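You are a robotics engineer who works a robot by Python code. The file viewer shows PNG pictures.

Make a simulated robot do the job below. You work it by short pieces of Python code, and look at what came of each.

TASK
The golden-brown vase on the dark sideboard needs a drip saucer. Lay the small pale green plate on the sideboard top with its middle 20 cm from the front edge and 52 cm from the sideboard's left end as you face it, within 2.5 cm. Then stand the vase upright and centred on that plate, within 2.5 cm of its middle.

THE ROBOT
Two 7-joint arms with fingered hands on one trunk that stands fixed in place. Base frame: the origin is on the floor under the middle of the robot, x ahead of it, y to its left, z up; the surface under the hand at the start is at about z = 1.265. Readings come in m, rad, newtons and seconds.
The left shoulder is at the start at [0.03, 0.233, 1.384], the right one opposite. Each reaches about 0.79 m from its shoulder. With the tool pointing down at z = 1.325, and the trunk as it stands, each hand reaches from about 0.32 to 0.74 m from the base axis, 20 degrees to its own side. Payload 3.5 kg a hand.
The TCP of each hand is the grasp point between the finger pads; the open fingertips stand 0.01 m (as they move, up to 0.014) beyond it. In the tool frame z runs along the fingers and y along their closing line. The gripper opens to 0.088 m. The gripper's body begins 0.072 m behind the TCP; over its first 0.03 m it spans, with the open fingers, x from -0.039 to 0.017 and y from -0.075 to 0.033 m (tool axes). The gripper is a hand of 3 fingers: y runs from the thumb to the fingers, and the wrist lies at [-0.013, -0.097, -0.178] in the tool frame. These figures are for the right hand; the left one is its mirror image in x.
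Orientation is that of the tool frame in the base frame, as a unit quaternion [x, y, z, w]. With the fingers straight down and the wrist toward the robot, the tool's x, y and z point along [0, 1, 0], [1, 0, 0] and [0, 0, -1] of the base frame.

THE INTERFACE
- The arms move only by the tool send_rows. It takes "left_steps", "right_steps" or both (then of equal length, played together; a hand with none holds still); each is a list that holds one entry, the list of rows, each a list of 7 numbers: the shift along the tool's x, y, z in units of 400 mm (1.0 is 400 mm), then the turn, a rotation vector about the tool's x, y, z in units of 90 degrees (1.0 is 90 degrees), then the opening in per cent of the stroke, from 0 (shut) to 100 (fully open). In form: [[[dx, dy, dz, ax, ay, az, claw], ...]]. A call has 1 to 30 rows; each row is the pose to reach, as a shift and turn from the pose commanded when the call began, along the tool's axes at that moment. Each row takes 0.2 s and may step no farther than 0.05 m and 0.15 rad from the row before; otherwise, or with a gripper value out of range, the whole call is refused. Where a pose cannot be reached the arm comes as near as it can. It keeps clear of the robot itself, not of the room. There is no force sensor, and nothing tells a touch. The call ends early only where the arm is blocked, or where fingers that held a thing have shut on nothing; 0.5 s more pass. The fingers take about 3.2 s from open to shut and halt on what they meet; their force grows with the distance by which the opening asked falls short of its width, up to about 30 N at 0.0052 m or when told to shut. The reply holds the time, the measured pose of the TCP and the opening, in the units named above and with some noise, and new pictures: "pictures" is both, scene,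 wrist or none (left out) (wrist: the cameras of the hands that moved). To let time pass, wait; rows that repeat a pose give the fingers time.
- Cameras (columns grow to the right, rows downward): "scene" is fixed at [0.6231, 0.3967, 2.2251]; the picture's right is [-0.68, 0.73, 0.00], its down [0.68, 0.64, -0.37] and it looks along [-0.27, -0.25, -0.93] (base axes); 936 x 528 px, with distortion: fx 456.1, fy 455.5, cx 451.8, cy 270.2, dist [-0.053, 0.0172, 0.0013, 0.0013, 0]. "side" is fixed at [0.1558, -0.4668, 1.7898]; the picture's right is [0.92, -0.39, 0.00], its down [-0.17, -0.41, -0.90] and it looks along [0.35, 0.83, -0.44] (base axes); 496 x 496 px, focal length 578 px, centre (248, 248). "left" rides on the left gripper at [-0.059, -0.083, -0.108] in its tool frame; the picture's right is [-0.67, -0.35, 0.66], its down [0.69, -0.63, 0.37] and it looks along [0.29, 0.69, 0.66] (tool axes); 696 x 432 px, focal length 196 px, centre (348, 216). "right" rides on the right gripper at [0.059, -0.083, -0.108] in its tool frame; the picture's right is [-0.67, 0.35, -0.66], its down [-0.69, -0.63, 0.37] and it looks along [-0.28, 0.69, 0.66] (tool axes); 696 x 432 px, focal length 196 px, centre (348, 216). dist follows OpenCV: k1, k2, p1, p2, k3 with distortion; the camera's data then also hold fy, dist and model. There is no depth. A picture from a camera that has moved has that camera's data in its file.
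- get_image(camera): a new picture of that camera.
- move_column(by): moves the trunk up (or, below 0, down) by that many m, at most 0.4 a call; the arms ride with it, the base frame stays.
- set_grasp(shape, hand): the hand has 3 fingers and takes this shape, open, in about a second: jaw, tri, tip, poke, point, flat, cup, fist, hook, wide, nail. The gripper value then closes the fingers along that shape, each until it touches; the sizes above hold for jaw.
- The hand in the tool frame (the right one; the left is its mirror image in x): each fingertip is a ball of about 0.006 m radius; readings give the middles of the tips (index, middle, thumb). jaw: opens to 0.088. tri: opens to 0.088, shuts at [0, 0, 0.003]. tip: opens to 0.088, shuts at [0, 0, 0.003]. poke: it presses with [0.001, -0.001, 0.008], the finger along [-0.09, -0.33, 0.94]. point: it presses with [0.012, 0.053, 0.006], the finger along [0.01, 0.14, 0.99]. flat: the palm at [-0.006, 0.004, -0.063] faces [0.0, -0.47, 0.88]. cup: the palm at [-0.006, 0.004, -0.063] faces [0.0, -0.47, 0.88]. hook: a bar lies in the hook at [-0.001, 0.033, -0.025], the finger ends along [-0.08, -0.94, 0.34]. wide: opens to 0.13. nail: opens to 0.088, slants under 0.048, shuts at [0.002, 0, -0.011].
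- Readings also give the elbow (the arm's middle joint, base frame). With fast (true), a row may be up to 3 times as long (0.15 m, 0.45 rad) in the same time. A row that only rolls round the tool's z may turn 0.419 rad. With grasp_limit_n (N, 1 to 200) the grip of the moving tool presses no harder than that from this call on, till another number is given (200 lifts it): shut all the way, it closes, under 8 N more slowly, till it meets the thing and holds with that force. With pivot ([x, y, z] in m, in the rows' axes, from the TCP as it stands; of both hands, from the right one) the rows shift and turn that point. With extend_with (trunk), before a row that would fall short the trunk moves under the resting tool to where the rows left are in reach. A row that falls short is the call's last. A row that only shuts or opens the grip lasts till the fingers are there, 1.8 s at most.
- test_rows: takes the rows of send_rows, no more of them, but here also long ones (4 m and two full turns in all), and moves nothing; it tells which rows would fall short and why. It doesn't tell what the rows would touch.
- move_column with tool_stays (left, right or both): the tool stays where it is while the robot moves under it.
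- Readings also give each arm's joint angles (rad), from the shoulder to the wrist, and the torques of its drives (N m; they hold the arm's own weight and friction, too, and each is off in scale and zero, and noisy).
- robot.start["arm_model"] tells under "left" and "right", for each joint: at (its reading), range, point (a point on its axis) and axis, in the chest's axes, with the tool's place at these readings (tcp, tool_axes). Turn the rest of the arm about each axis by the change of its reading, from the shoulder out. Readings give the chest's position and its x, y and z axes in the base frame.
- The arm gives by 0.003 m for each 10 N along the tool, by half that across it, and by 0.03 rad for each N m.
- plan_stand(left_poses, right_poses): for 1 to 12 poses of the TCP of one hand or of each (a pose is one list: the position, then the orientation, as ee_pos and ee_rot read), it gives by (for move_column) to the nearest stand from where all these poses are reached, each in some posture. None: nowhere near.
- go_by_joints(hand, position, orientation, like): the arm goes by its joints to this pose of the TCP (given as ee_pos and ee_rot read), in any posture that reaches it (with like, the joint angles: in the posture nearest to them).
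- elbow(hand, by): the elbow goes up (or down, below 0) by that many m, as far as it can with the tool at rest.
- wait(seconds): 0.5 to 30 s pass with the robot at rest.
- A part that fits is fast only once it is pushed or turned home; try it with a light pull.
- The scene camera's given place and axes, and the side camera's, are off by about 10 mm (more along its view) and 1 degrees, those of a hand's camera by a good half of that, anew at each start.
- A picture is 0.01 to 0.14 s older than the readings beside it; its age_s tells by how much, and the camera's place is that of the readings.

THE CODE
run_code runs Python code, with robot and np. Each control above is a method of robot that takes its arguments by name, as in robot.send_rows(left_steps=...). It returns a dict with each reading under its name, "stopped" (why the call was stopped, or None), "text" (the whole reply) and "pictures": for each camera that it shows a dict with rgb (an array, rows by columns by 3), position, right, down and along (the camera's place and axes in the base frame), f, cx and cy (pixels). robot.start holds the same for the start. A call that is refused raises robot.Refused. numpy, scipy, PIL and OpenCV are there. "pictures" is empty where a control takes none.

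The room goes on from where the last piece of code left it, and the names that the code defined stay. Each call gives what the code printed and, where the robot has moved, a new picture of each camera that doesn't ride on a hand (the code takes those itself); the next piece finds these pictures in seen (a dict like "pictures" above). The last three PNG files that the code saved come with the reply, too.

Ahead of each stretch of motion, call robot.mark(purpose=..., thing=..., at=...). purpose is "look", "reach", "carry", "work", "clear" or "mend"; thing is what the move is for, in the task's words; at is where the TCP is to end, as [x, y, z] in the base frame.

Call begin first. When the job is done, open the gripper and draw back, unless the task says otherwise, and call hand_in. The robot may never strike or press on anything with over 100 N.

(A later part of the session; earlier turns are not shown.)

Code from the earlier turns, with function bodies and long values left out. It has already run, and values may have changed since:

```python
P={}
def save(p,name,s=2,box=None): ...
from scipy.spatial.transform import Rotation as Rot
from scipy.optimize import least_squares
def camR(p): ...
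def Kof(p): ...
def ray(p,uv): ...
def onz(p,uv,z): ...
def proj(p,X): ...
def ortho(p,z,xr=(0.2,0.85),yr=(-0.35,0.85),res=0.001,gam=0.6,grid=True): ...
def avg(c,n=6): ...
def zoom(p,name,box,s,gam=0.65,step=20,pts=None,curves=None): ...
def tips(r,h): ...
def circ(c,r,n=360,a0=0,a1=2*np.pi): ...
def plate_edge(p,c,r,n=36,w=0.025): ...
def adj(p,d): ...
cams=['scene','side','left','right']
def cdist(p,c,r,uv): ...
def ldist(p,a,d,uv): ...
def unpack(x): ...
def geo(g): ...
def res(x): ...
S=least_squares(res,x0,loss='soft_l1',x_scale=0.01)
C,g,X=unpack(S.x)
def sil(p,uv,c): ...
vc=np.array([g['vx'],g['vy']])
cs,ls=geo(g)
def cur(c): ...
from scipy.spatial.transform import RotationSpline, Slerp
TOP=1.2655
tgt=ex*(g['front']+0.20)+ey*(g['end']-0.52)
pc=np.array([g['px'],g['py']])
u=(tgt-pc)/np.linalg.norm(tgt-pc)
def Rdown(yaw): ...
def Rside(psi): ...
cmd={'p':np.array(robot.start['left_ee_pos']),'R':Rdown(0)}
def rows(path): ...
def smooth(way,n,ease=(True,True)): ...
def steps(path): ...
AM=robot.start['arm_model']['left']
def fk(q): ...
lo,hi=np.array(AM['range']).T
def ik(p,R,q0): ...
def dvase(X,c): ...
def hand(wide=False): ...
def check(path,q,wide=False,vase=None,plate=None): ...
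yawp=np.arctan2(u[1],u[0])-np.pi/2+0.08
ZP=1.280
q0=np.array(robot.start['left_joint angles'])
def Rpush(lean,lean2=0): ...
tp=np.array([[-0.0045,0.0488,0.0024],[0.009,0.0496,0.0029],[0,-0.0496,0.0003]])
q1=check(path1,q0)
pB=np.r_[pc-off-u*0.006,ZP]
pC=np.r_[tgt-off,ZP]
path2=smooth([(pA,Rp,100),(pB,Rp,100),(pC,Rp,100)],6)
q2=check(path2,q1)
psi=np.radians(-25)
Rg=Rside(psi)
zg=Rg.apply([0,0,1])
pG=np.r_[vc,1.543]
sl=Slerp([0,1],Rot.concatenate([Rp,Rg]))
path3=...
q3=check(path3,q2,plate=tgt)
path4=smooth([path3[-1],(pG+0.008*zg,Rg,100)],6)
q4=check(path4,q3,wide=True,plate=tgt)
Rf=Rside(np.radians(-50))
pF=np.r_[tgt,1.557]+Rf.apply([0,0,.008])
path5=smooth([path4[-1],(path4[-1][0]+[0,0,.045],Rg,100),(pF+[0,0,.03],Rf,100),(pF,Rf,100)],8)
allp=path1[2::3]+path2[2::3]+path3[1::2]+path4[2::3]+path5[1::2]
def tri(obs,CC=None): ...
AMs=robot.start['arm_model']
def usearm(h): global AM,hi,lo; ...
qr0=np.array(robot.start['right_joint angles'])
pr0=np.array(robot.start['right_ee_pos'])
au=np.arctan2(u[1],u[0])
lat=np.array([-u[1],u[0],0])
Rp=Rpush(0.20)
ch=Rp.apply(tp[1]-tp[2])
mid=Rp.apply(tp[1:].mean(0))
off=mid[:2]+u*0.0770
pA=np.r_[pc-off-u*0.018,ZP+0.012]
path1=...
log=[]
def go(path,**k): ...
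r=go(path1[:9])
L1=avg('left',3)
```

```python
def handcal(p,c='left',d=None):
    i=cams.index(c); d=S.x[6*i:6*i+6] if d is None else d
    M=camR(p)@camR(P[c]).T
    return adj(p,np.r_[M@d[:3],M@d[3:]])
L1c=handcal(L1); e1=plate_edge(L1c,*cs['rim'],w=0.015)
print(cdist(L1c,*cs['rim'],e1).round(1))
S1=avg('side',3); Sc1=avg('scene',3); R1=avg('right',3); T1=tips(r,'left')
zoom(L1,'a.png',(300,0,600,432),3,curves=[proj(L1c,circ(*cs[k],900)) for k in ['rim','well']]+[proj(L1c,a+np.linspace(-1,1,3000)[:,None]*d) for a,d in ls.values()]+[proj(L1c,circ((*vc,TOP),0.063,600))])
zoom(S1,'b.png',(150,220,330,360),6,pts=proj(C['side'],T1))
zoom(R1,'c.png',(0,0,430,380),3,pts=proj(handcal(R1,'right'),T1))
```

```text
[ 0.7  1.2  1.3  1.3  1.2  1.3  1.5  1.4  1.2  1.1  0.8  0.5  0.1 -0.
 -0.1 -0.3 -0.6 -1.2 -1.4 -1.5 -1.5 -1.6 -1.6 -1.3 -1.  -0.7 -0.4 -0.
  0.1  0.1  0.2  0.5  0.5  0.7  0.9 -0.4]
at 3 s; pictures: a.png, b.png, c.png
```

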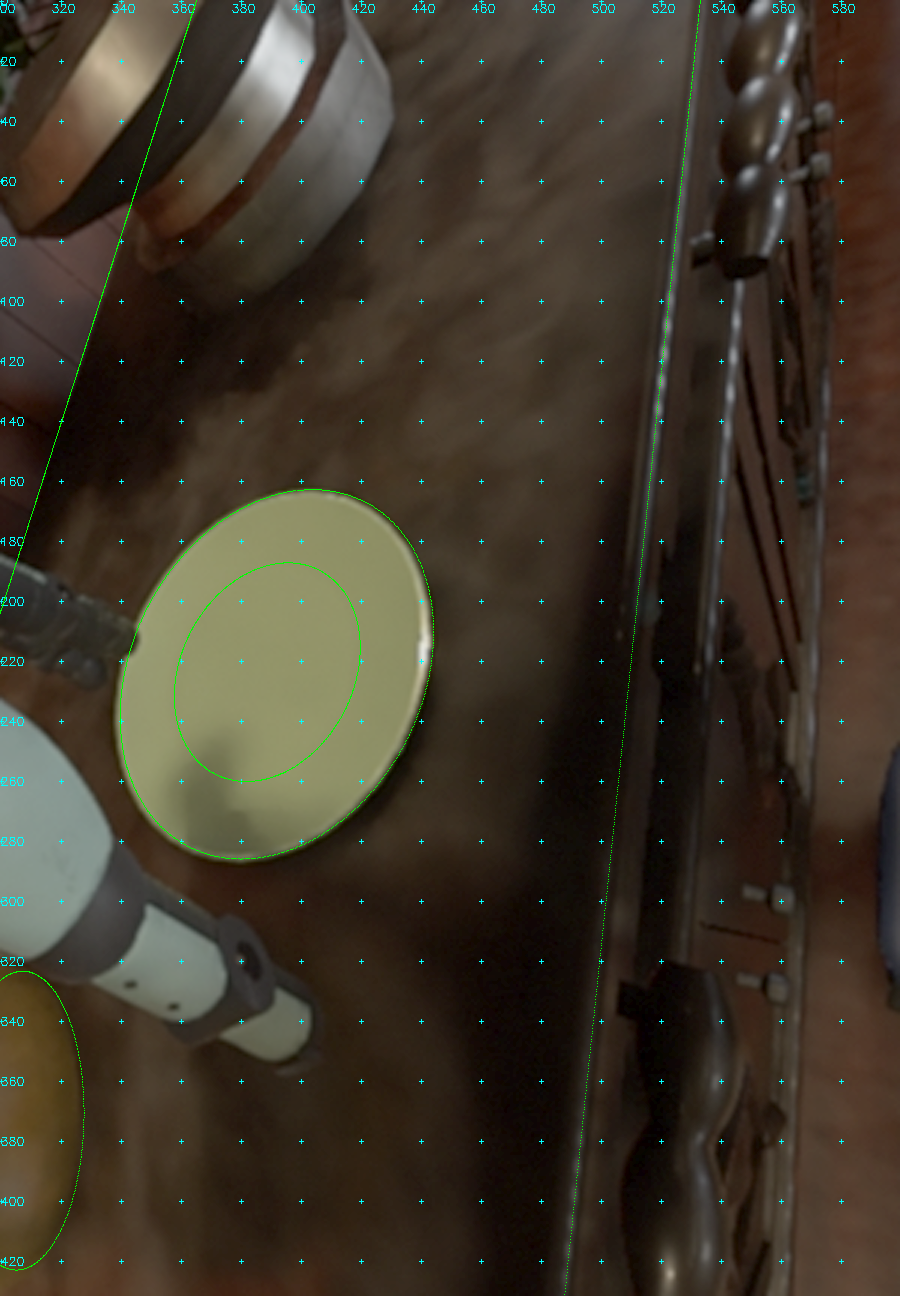

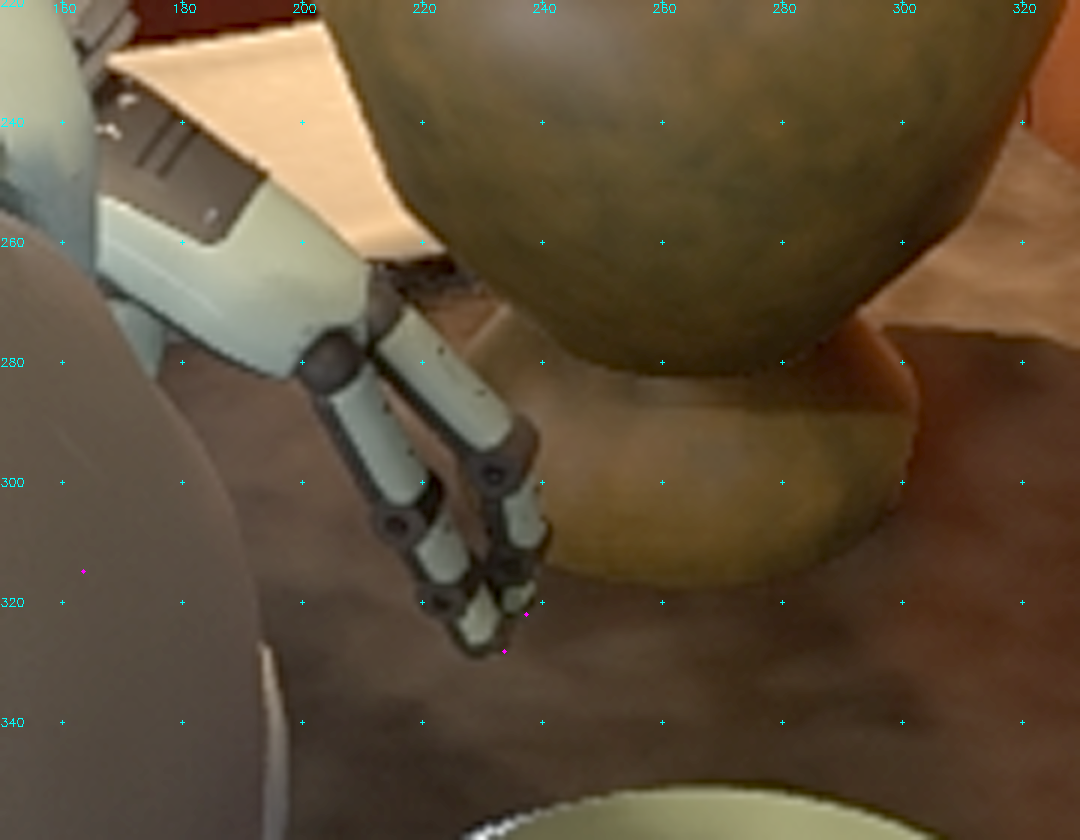

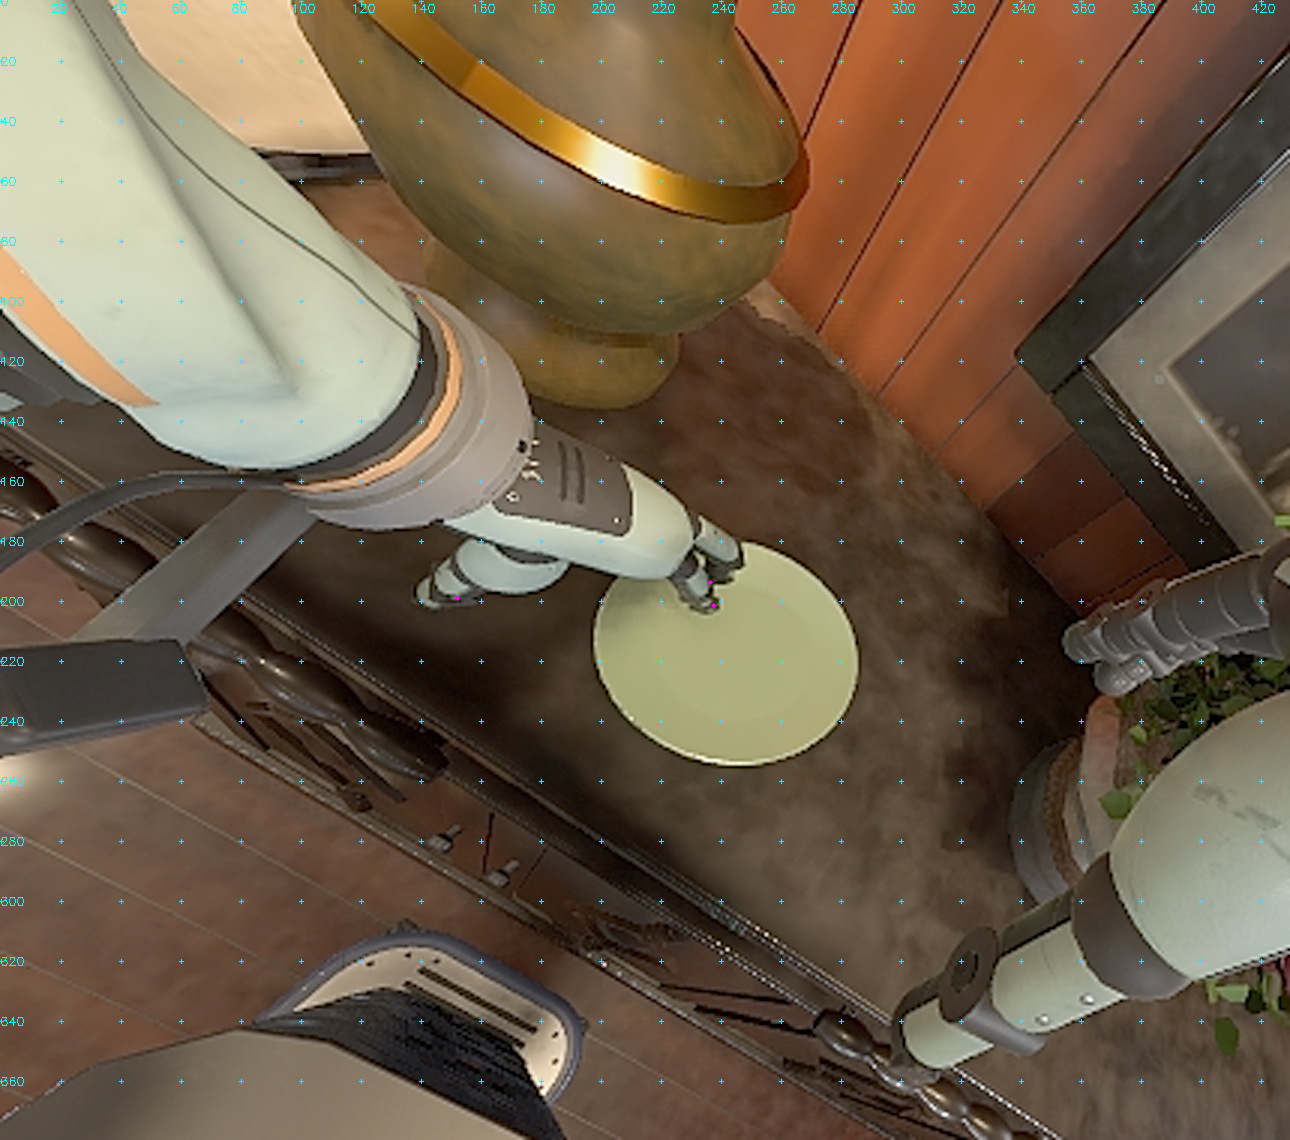

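```python
yawp=au-np.pi/2-0.09; Rp=Rpush(0.20); print('chord.u',Rp.apply(tp[1]-tp[2])[:2]@u, Rp.apply(tp)[:,2])
mid=Rp.apply(tp[1:].mean(0)); off=mid[:2]+u*0.0770
bias=np.array([0.002,-0.001,0])
pA=np.r_[pc-off-u*0.016,1.284]-bias
path=smooth([(cmd['p'],cmd['R'],100),(np.r_[pA[:2]+[-0.001,0.010],1.318],Rp,100),(pA,Rp,100)],8)
print(steps(path)); check(path,np.array(r['left_joint angles']))
robot.mark(purpose='reach',thing='small pale green plate',at=pA.tolist())
r=go(path)
def look(plate=None,n=3):
    global L,Sd,Sc,Rr
    L=handcal(avg('left',n)); Rr=handcal(avg('right',n),'right'); Sd=dict(C['side'],rgb=avg('side',n)['rgb']); Sc=dict(C['scene'],rgb=avg('scene',n)['rgb'])
look(); T1=tips(r,'left')
zoom(L,'a.png',(150,100,550,432),3,curves=[proj(L,circ(*cs['rim'],900))],step=0)
zoom(Sd,'b.png',(150,330,350,480),6,pts=proj(Sd,T1),step=0)
```

```text
chord.u 0.0005632134970034716 [-0.00411393 -0.00194707  0.00059164]
(np.float64(0.0261580130203886), 0.11787224483152792)
[0.338 0.128 1.381] vase 0.124 top 0.106 plate 0.087 rh 0.130 e 0.00 el [0.23 0.45 1.44] [ 1.4  1.2 -0.6  2.3  2.2 -1.8  1.2]
[0.336 0.103 1.373] vase 0.109 top 0.099 plate 0.078 rh 0.115 e 0.00 el [0.25 0.43 1.44] [ 1.5  1.1 -0.7  2.3  2.2 -1.8  1.2]
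[0.335 0.081 1.362] vase 0.097 top 0.087 plate 0.066 rh 0.101 e 0.00 el [0.27 0.42 1.43] [ 1.5  1.  -0.7  2.3  2.1 -1.8  1.1]
[0.334 0.063 1.348] vase 0.085 top 0.072 plate 0.051 rh 0.093 e 0.00 el [0.28 0.4  1.42] [ 1.4  1.  -0.7  2.3  2.1 -1.8  1.1]
[0.333 0.049 1.331] vase 0.076 top 0.055 plate 0.037 rh 0.091 e 0.00 el [0.29 0.39 1.4 ] [ 1.4  0.9 -0.7  2.3  2.  -1.8  1.1]
[0.333 0.038 1.313] vase 0.072 top 0.037 plate 0.022 rh 0.094 e 0.00 el [0.3  0.38 1.39] [ 1.4  0.9 -0.8  2.3  1.9 -1.8  1.1]
[0.334 0.032 1.293] vase 0.073 top 0.016 plate 0.013 rh 0.105 e 0.00 el [0.3  0.37 1.38] [ 1.3  0.8 -0.8  2.3  1.9 -1.8  1.1]
[0.334 0.031 1.284] vase 0.074 top 0.008 plate 0.014 rh 0.110 e 0.00 el [0.3  0.37 1.37] [ 1.3  0.8 -0.8  2.3  1.8 -1.8  1.1]
stopped None t 5.0 pos [0.3326, 0.0283, 1.2859] err [-0.0018 -0.0024  0.0019] [-0.003 -0.009 -0.002]
open 0.0878 elbow [0.3027, 0.3688, 1.3701] q [1.34, 0.801, -0.813, 2.318, 1.827, -1.801, 1.145] tau [6.31, 3.19, 3.47, -0.96, 0.07, -0.03, -0.1] chest [-0.0285, 0.0012, 1.3604] tips [[-0.0045, 0.0488, 0.0024], [0.009, 0.0505, 0.0029], [-0.0001, -0.0496, 0.0003]]
at 6 s; pictures: scene, side, a.png, b.png
```

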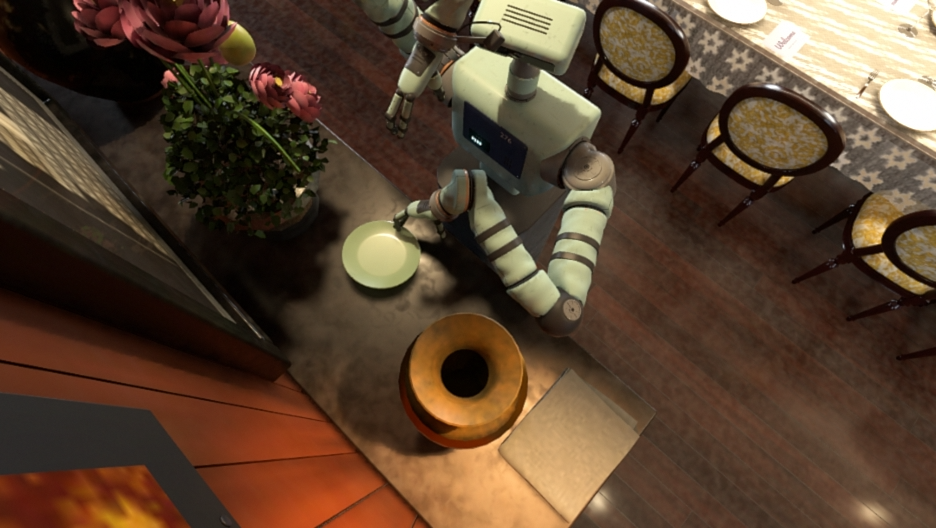

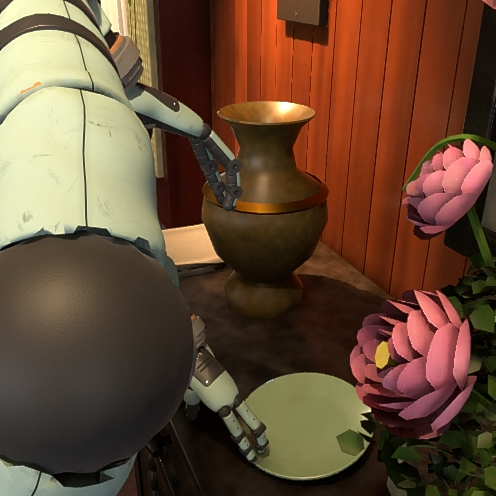

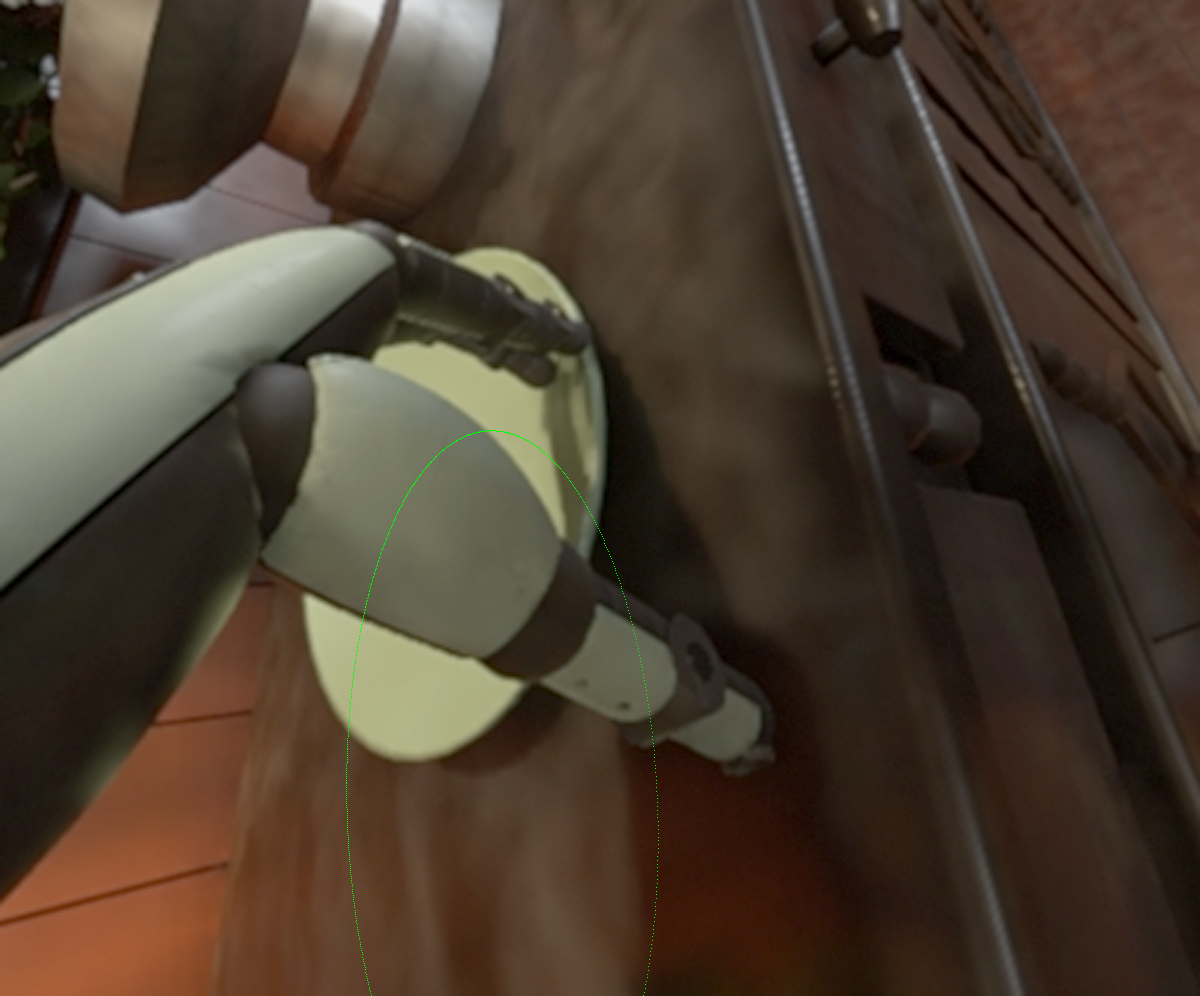

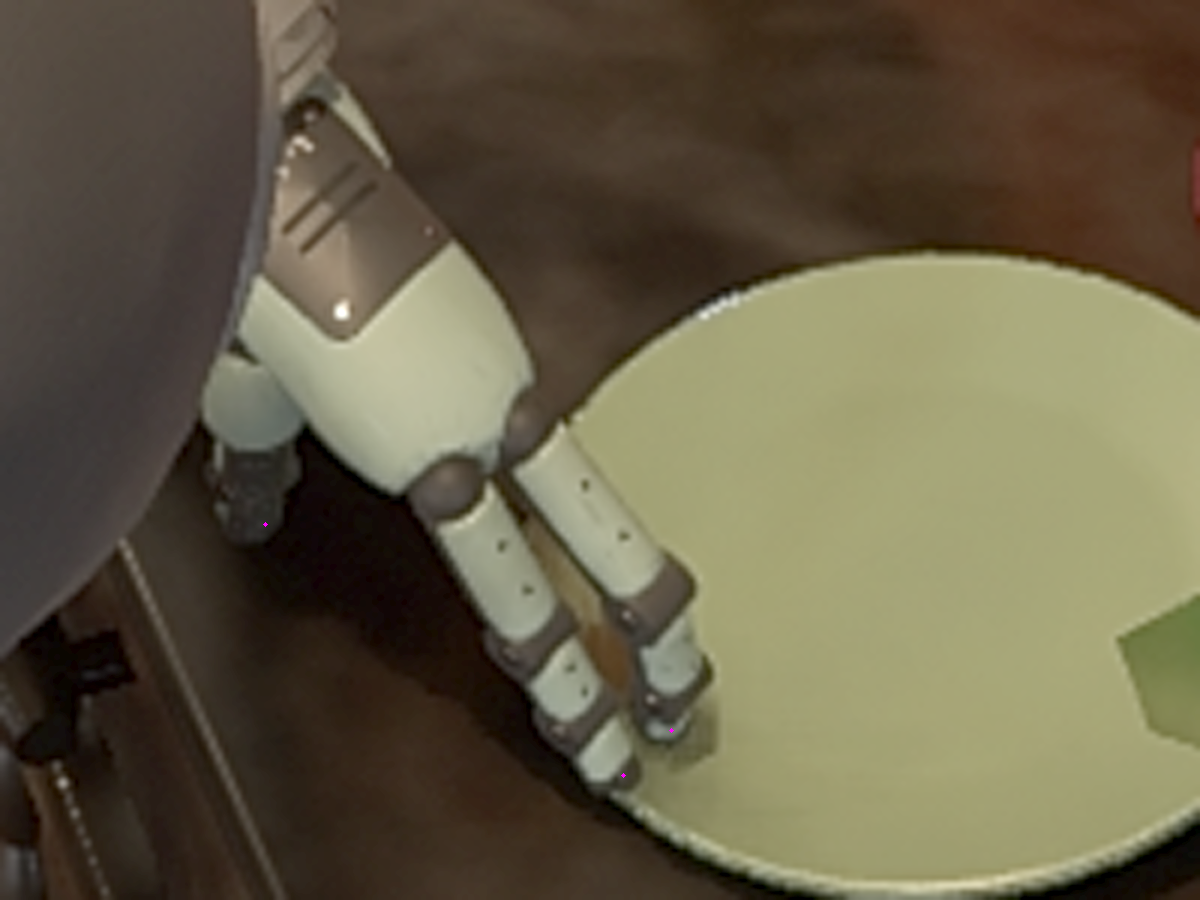

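```python
def circT(c,r,tilt,n=240):
    return np.array(c)+Rot.from_rotvec([tilt[0],tilt[1],0]).apply(circ((0,0,0),r,n))
def cd2(p,X,uv):
    cu=proj(p,X); n=len(cu); i=np.argmin(((uv[:,None]-cu[None])**2).sum(2),1)
    t=cu[(i+1)%n]-cu[i-1]; t/=np.linalg.norm(t,axis=1,keepdims=True)+1e-9; e=uv-cu[i]
    return t[:,0]*e[:,1]-t[:,1]*e[:,0]
def fitplate(ps,c0,ws=(0.02,0.008)):
    x=np.r_[c0,g['rimz'],0,0]
    for w in ws:
        E=[plate_edge(p,x[:3],g['rimr'],48,w) for p in ps]
        s=least_squares(lambda x:np.concatenate([cd2(p,circT(x[:3],g['rimr'],x[3:]),e) for p,e in zip(ps,E) if len(e)]),x,loss='cauchy',f_scale=0.7,x_scale=0.01); x=s.x
    print('plate',x.round(4),'inliers',(abs(s.fun)<1).sum(),len(s.fun)); return x
c0=onz(Sc,(381,255),g['rimz'])[0][:2]
xp=fitplate([Sc,Sd,Rr],c0); fitplate([C['scene'],C['side'],C['right']],pc)
print(T1, np.linalg.norm(T1[:,:2]-xp[:2],axis=1))
zoom(Rr,'a.png',(150,100,430,380),4,curves=[proj(Rr,circT(xp[:3],g['rimr'],xp[3:],900))],step=0)
zoom(Sc,'b.png',(300,170,560,460),4,curves=[proj(Sc,circT(xp[:3],g['rimr'],xp[3:],900)),proj(Sc,circ(*cs['lip'],900))],step=0)
zoom(L,'c.png',(150,100,550,432),3,curves=[proj(L,circT(xp[:3],g['rimr'],xp[3:],900))],step=0)
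```

```text
plate [ 0.4288  0.0066  1.2921  0.0118 -0.1346] inliers 110 144
plate [0.4185 0.0828 1.2858 0.0025 0.0042] inliers 137 144
[[ 0.35203137 -0.01659386  1.28210358]
 [ 0.36460105 -0.01186436  1.28434526]
 [ 0.30928392  0.07207864  1.28612496]] [0.08023277 0.0668388  0.13632557]
at 6 s; pictures: a.png, b.png, c.png
```

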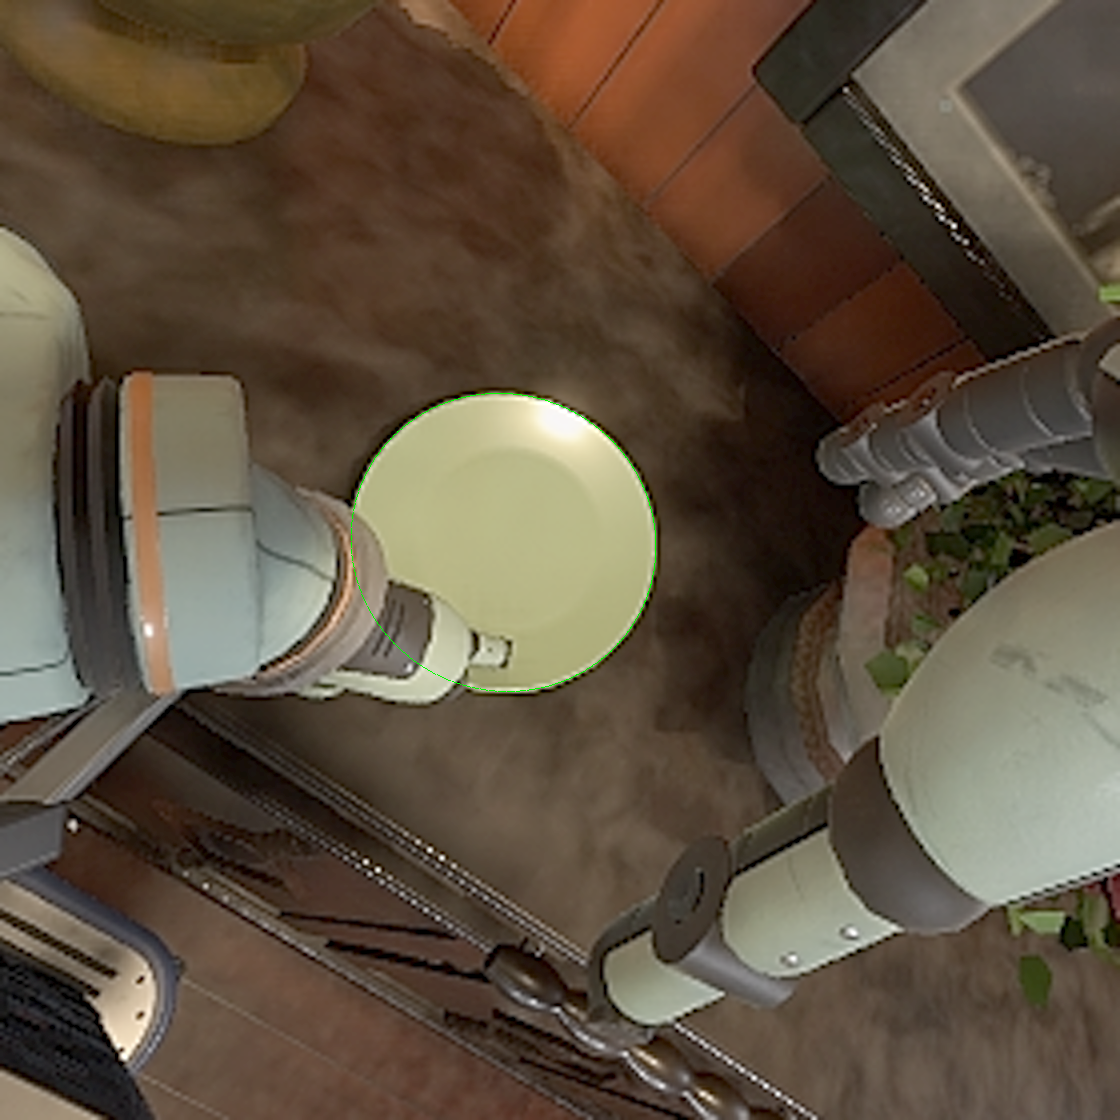

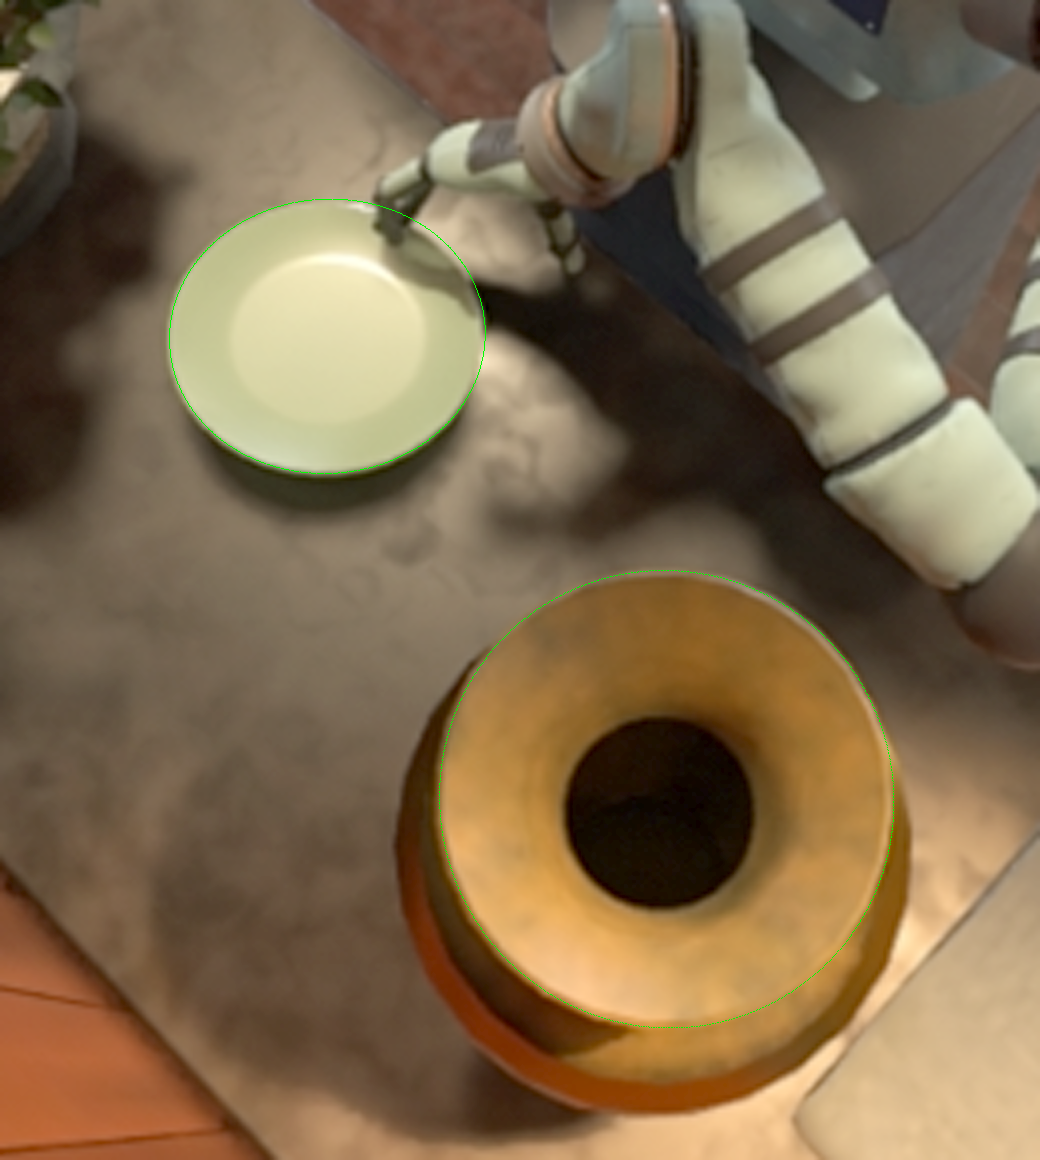

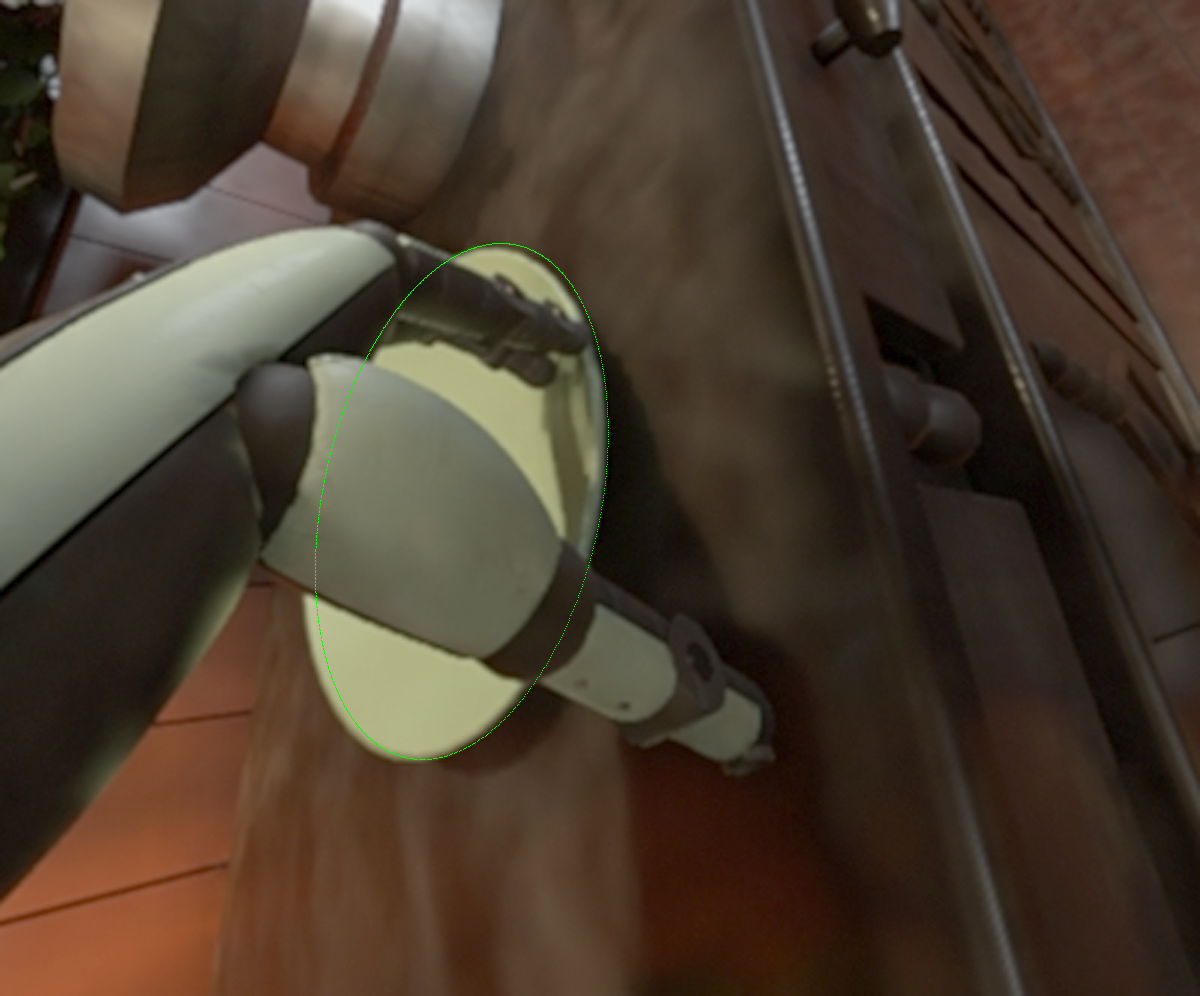

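```python
def setpush(c,lean=0.05):
    global pc,u,au,lat,yawp,Rp,off
    pc=np.array(c); u=(tgt-pc)/np.linalg.norm(tgt-pc); au=np.arctan2(u[1],u[0]); lat=np.array([-u[1],u[0],0])
    yawp=au-np.pi/2-0.09; Rp=Rot.from_rotvec(-0.015*np.r_[u,0])*Rpush(lean); off=Rp.apply(tp[1:].mean(0))[:2]+u*0.0770
    print('dir',np.degrees(au),'dist',np.linalg.norm(tgt-pc),'tip z',Rp.apply(tp)[:,2])
setpush([0.431,0.007])
pA=np.r_[pc-off-u*0.014,1.303]
p0=cmd['p'].copy(); R0=cmd['R']
up=[(p0+[0,0,dz],R0,100) for dz in (0.004,0.009,0.014,0.020)]
path=up+smooth([up[-1],((up[-1][0]+pA)/2+[0,0,0.004],Slerp([0,1],Rot.concatenate([R0,Rp]))(0.5),100),(pA,Rp,100)],7)
print(steps(path)); q=check(path,np.array(r['left_joint angles']))
pB=np.r_[pc-off-u*0.008,ZP]; pC=np.r_[tgt-off,ZP]
p2=smooth([(pA,Rp,100),(pB,Rp,100),(pC,Rp,100)],8); print(); check(p2,q)
print(robot.test_rows(left_steps=rows(path+p2))['text'])
```

```text
dir 66.06173930675052 dist 0.12950286251092696 tip z [-0.00211695 -0.00191779 -0.00081777]
(np.float64(0.0215883396226397), 0.10209967630526456)
[0.334 0.031 1.288] vase 0.073 top 0.012 plate -0.007 rh 0.107 e 0.00 el [0.3  0.37 1.37] [ 1.3  0.8 -0.8  2.3  1.8 -1.8  1.1]
[0.334 0.031 1.293] vase 0.072 top 0.017 plate -0.004 rh 0.104 e 0.00 el [0.3  0.37 1.37] [ 1.3  0.8 -0.8  2.3  1.9 -1.8  1.1]
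[0.334 0.031 1.298] vase 0.071 top 0.022 plate 0.001 rh 0.100 e 0.00 el [0.3  0.37 1.38] [ 1.4  0.8 -0.8  2.3  1.9 -1.8  1.1]
[0.334 0.031 1.304] vase 0.070 top 0.028 plate 0.007 rh 0.096 e 0.00 el [0.3  0.37 1.38] [ 1.4  0.8 -0.8  2.3  1.9 -1.8  1.1]
[0.34  0.021 1.305] vase 0.064 top 0.029 plate 0.009 rh 0.088 e 0.00 el [0.3  0.36 1.39] [ 1.4  0.8 -0.8  2.3  1.9 -1.8  1.2]
[3.500e-01 1.000e-03 1.307e+00] vase 0.053 top 0.031 plate 0.011 rh 0.075 e 0.00 el [0.31 0.34 1.4 ] [ 1.5  0.7 -0.9  2.2  1.8 -1.8  1.3]
[ 0.359 -0.018  1.307] vase 0.045 top 0.033 plate 0.012 rh 0.063 e 0.00 el [0.32 0.32 1.4 ] [ 1.5  0.7 -0.9  2.1  1.8 -1.8  1.4]
[ 0.369 -0.037  1.307] vase 0.042 top 0.033 plate 0.012 rh 0.055 e 0.00 el [0.32 0.3  1.41] [ 1.6  0.6 -1.   2.1  1.8 -1.9  1.5]
[ 0.379 -0.056  1.306] vase 0.042 top 0.032 plate 0.011 rh 0.053 e 0.00 el [0.33 0.28 1.42] [ 1.6  0.6 -1.   2.   1.7 -1.9  1.6]
[ 0.388 -0.073  1.304] vase 0.046 top 0.030 plate 0.014 rh 0.053 e 0.00 el [0.33 0.26 1.42] [ 1.6  0.5 -1.   1.9  1.7 -1.9  1.7]
[ 0.392 -0.08   1.303] vase 0.048 top 0.028 plate 0.017 rh 0.054 e 0.00 el [0.33 0.25 1.42] [ 1.6  0.5 -1.1  1.9  1.7 -1.9  1.8]

[ 0.393 -0.078  1.289] vase 0.047 top 0.014 plate 0.010 rh 0.067 e 0.00 el [0.33 0.25 1.41] [ 1.6  0.5 -1.1  1.9  1.7 -1.9  1.8]
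[ 0.396 -0.07   1.28 ] vase 0.045 top 0.005 plate 0.002 rh 0.075 e 0.00 el [0.33 0.26 1.41] [ 1.6  0.5 -1.1  1.9  1.7 -1.9  1.8]
[ 0.402 -0.057  1.28 ] vase 0.043 top 0.005 plate -0.007 rh 0.074 e 0.00 el [0.33 0.28 1.4 ] [ 1.6  0.5 -1.1  1.9  1.7 -1.9  1.7]
[ 0.41  -0.039  1.28 ] vase 0.043 top 0.005 plate -0.007 rh 0.075 e 0.00 el [0.33 0.29 1.4 ] [ 1.5  0.6 -1.   1.9  1.7 -1.8  1.7]
[ 0.42  -0.016  1.28 ] vase 0.046 top 0.005 plate -0.007 rh 0.078 e 0.00 el [0.32 0.31 1.39] [ 1.5  0.7 -1.   2.   1.7 -1.8  1.6]
[0.433 0.012 1.28 ] vase 0.049 top 0.005 plate -0.007 rh 0.088 e 0.00 el [0.31 0.34 1.39] [ 1.4  0.7 -1.   2.   1.7 -1.8  1.5]
[0.445 0.04  1.28 ] vase 0.050 top 0.005 plate -0.007 rh 0.103 e 0.00 el [0.3  0.36 1.38] [ 1.4  0.8 -0.9  2.   1.7 -1.8  1.4]
[0.45  0.051 1.28 ] vase 0.048 top 0.005 plate -0.007 rh 0.110 e 0.00 el [0.3  0.37 1.38] [ 1.4  0.8 -0.9  2.   1.7 -1.8  1.4]
every row is in reach
left fingertips at the last pose, as now bent (base frame): [[0.491, 0.021, 1.28], [0.499, 0.032, 1.279], [0.406, 0.074, 1.28]]
at 6 s; pictures: scene, side
```

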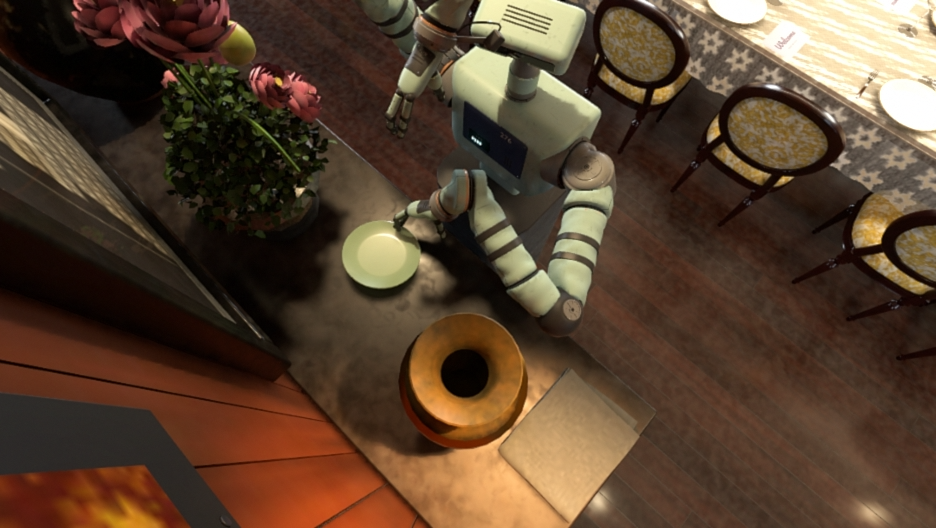

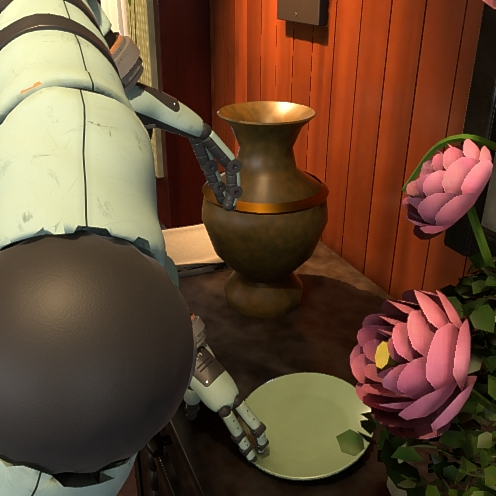

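```python
robot.mark(purpose='mend',thing='small pale green plate',at=pA.tolist())
r=go(path); look(); T1=tips(r,'left')
xp=fitplate([Sc,Sd,Rr,L],pc); print(T1, np.linalg.norm(T1[:,:2]-xp[:2],axis=1))
zoom(Sc,'b.png',(300,130,560,460),3,curves=[proj(Sc,circT(xp[:3],g['rimr'],xp[3:],900)),proj(Sc,circ(*cs['lip'],900))],step=0)
zoom(L,'c.png',(0,0,696,432),2,curves=[proj(L,circT(xp[:3],g['rimr'],xp[3:],900))],step=0)
```

```text
stopped None t 8.9 pos [0.3907, -0.0837, 1.3036] err [-0.0011 -0.0035  0.0006] [ 0.     0.002 -0.002]
open 0.0881 elbow [0.3311, 0.2536, 1.4326] q [1.667, 0.485, -1.075, 1.876, 1.738, -1.873, 1.784] tau [8.25, 5.44, 5.25, -0.21, -0.25, -0.03, 0.01] chest [-0.028, -0.0005, 1.3604] tips [[-0.0046, 0.0497, 0.0017], [0.0092, 0.05, 0.0029], [-0.0001, -0.0496, 0.0003]]
plate [ 0.4326  0.0061  1.2864  0.0133 -0.0061] inliers 121 179
[[ 0.4319047  -0.11187944  1.30210603]
 [ 0.43892098 -0.0999424   1.3016071 ]
 [ 0.34735994 -0.05958876  1.30286014]] [0.11801574 0.10626724 0.10760624]
at 9 s; pictures: scene, side, b.png, c.png
```

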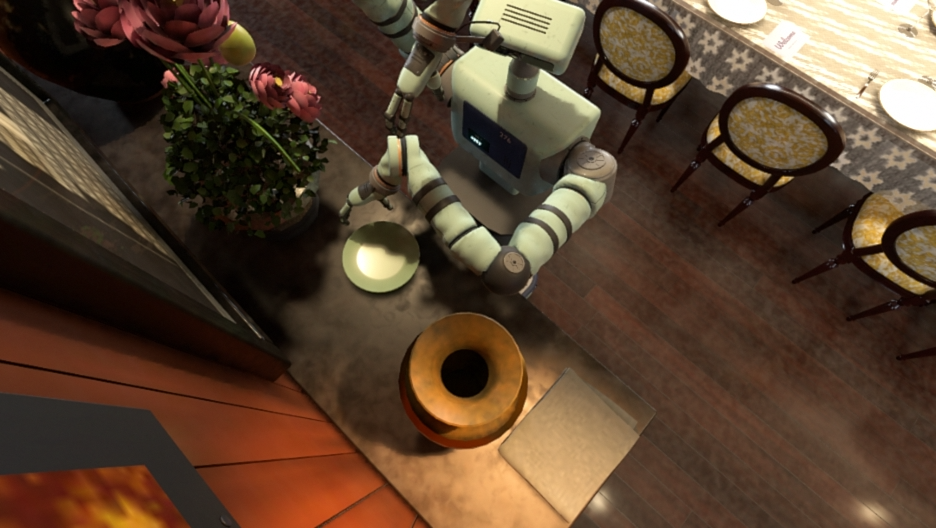

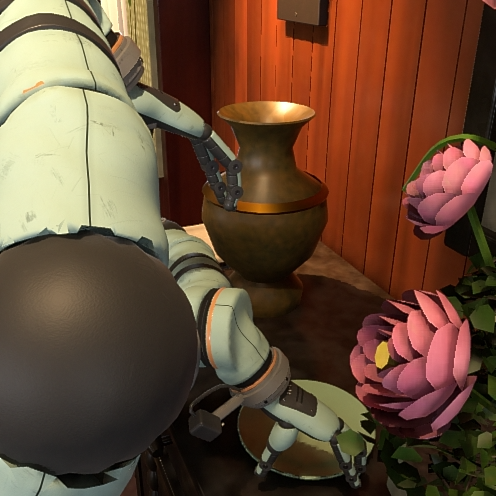

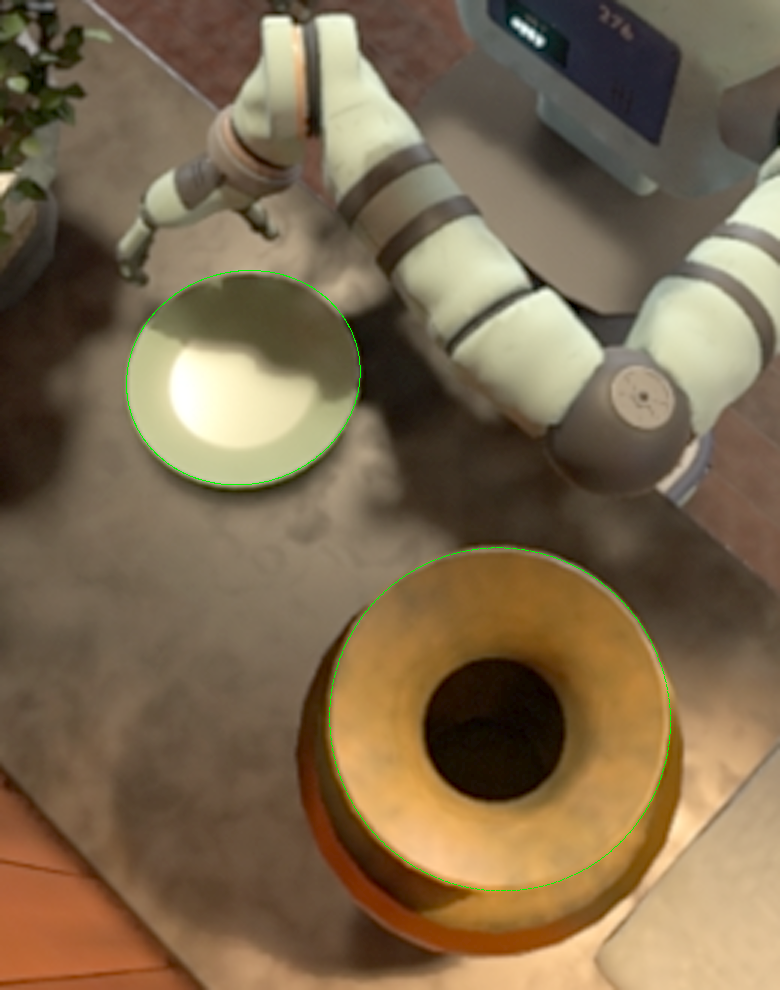

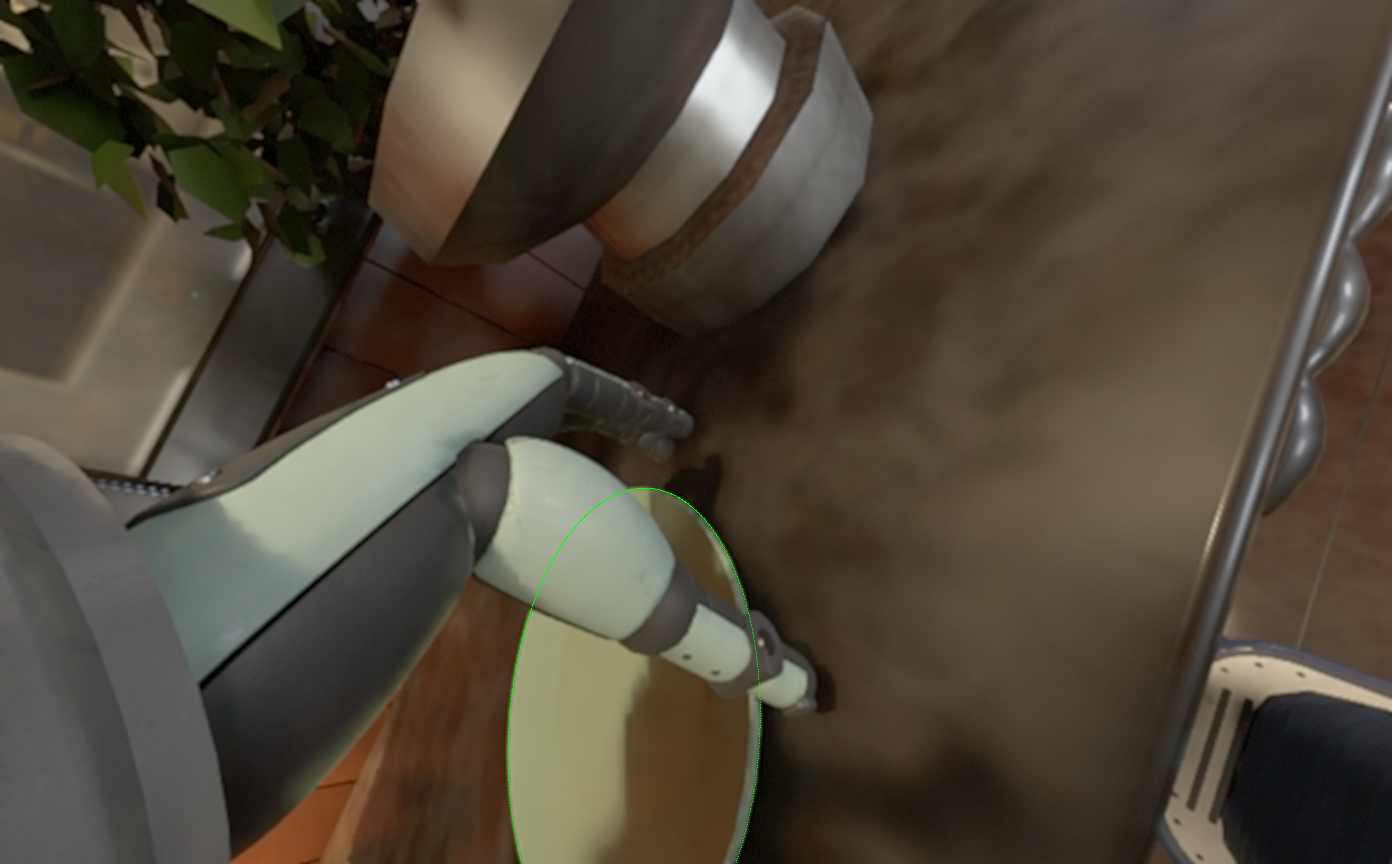

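```python
setpush(xp[:2])
pB=np.r_[pc-off-u*0.007,ZP]; pC=np.r_[tgt-off,ZP]; pM=pC-np.r_[u*0.03,0]
path=smooth([(cmd['p'],cmd['R'],100),(pB,Rp,100),(pM,Rp,100)],13); print(steps(path))
robot.mark(purpose='carry',thing='small pale green plate',at=pC.tolist())
r=go(path); look(); T1=tips(r,'left')
xp=fitplate([Sc,Sd,Rr,L],tgt-u*0.03); print(T1, np.linalg.norm(T1[:,:2]-xp[:2],axis=1), 'left to go',tgt-xp[:2])
zoom(Sc,'b.png',(300,130,560,460),3,curves=[proj(Sc,circT(xp[:3],g['rimr'],xp[3:],900)),proj(Sc,circ(*cs['lip'],900))],step=0)
zoom(L,'c.png',(0,0,696,432),2,curves=[proj(L,circT(xp[:3],g['rimr'],xp[3:],900))],step=0)
```

```text
dir 66.8481456805218 dist 0.1296719730813197 tip z [-0.00211695 -0.00191779 -0.00081777]
(np.float64(0.015877397348342308), 0.007081674950681482)
stopped None t 11.9 pos [0.4387, 0.0213, 1.2803] err [-0.0006 -0.0017  0.0003] [-0.001  0.003  0.002]
open 0.0876 elbow [0.3117, 0.3457, 1.3878] q [1.436, 0.749, -0.974, 1.977, 1.677, -1.801, 1.532] tau [9.22, 4.11, 5.0, -0.73, -0.36, -0.06, -0.02] chest [-0.027, 0.0005, 1.3601] tips [[-0.0046, 0.0497, 0.0017], [0.0105, 0.0501, 0.0034], [-0.0002, -0.052, 0.0009]]
plate [ 0.4666  0.0962  1.2863  0.0091 -0.0034] inliers 122 177
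[[ 0.4803991  -0.00614141  1.27878532]
 [ 0.4879161   0.0070356   1.27782563]
 [ 0.39279065  0.04570082  1.27896538]] [0.103221   0.09163163 0.08940217] left to go [0.01694915 0.0292108 ]
at 12 s; pictures: scene, side, b.png, c.png
```

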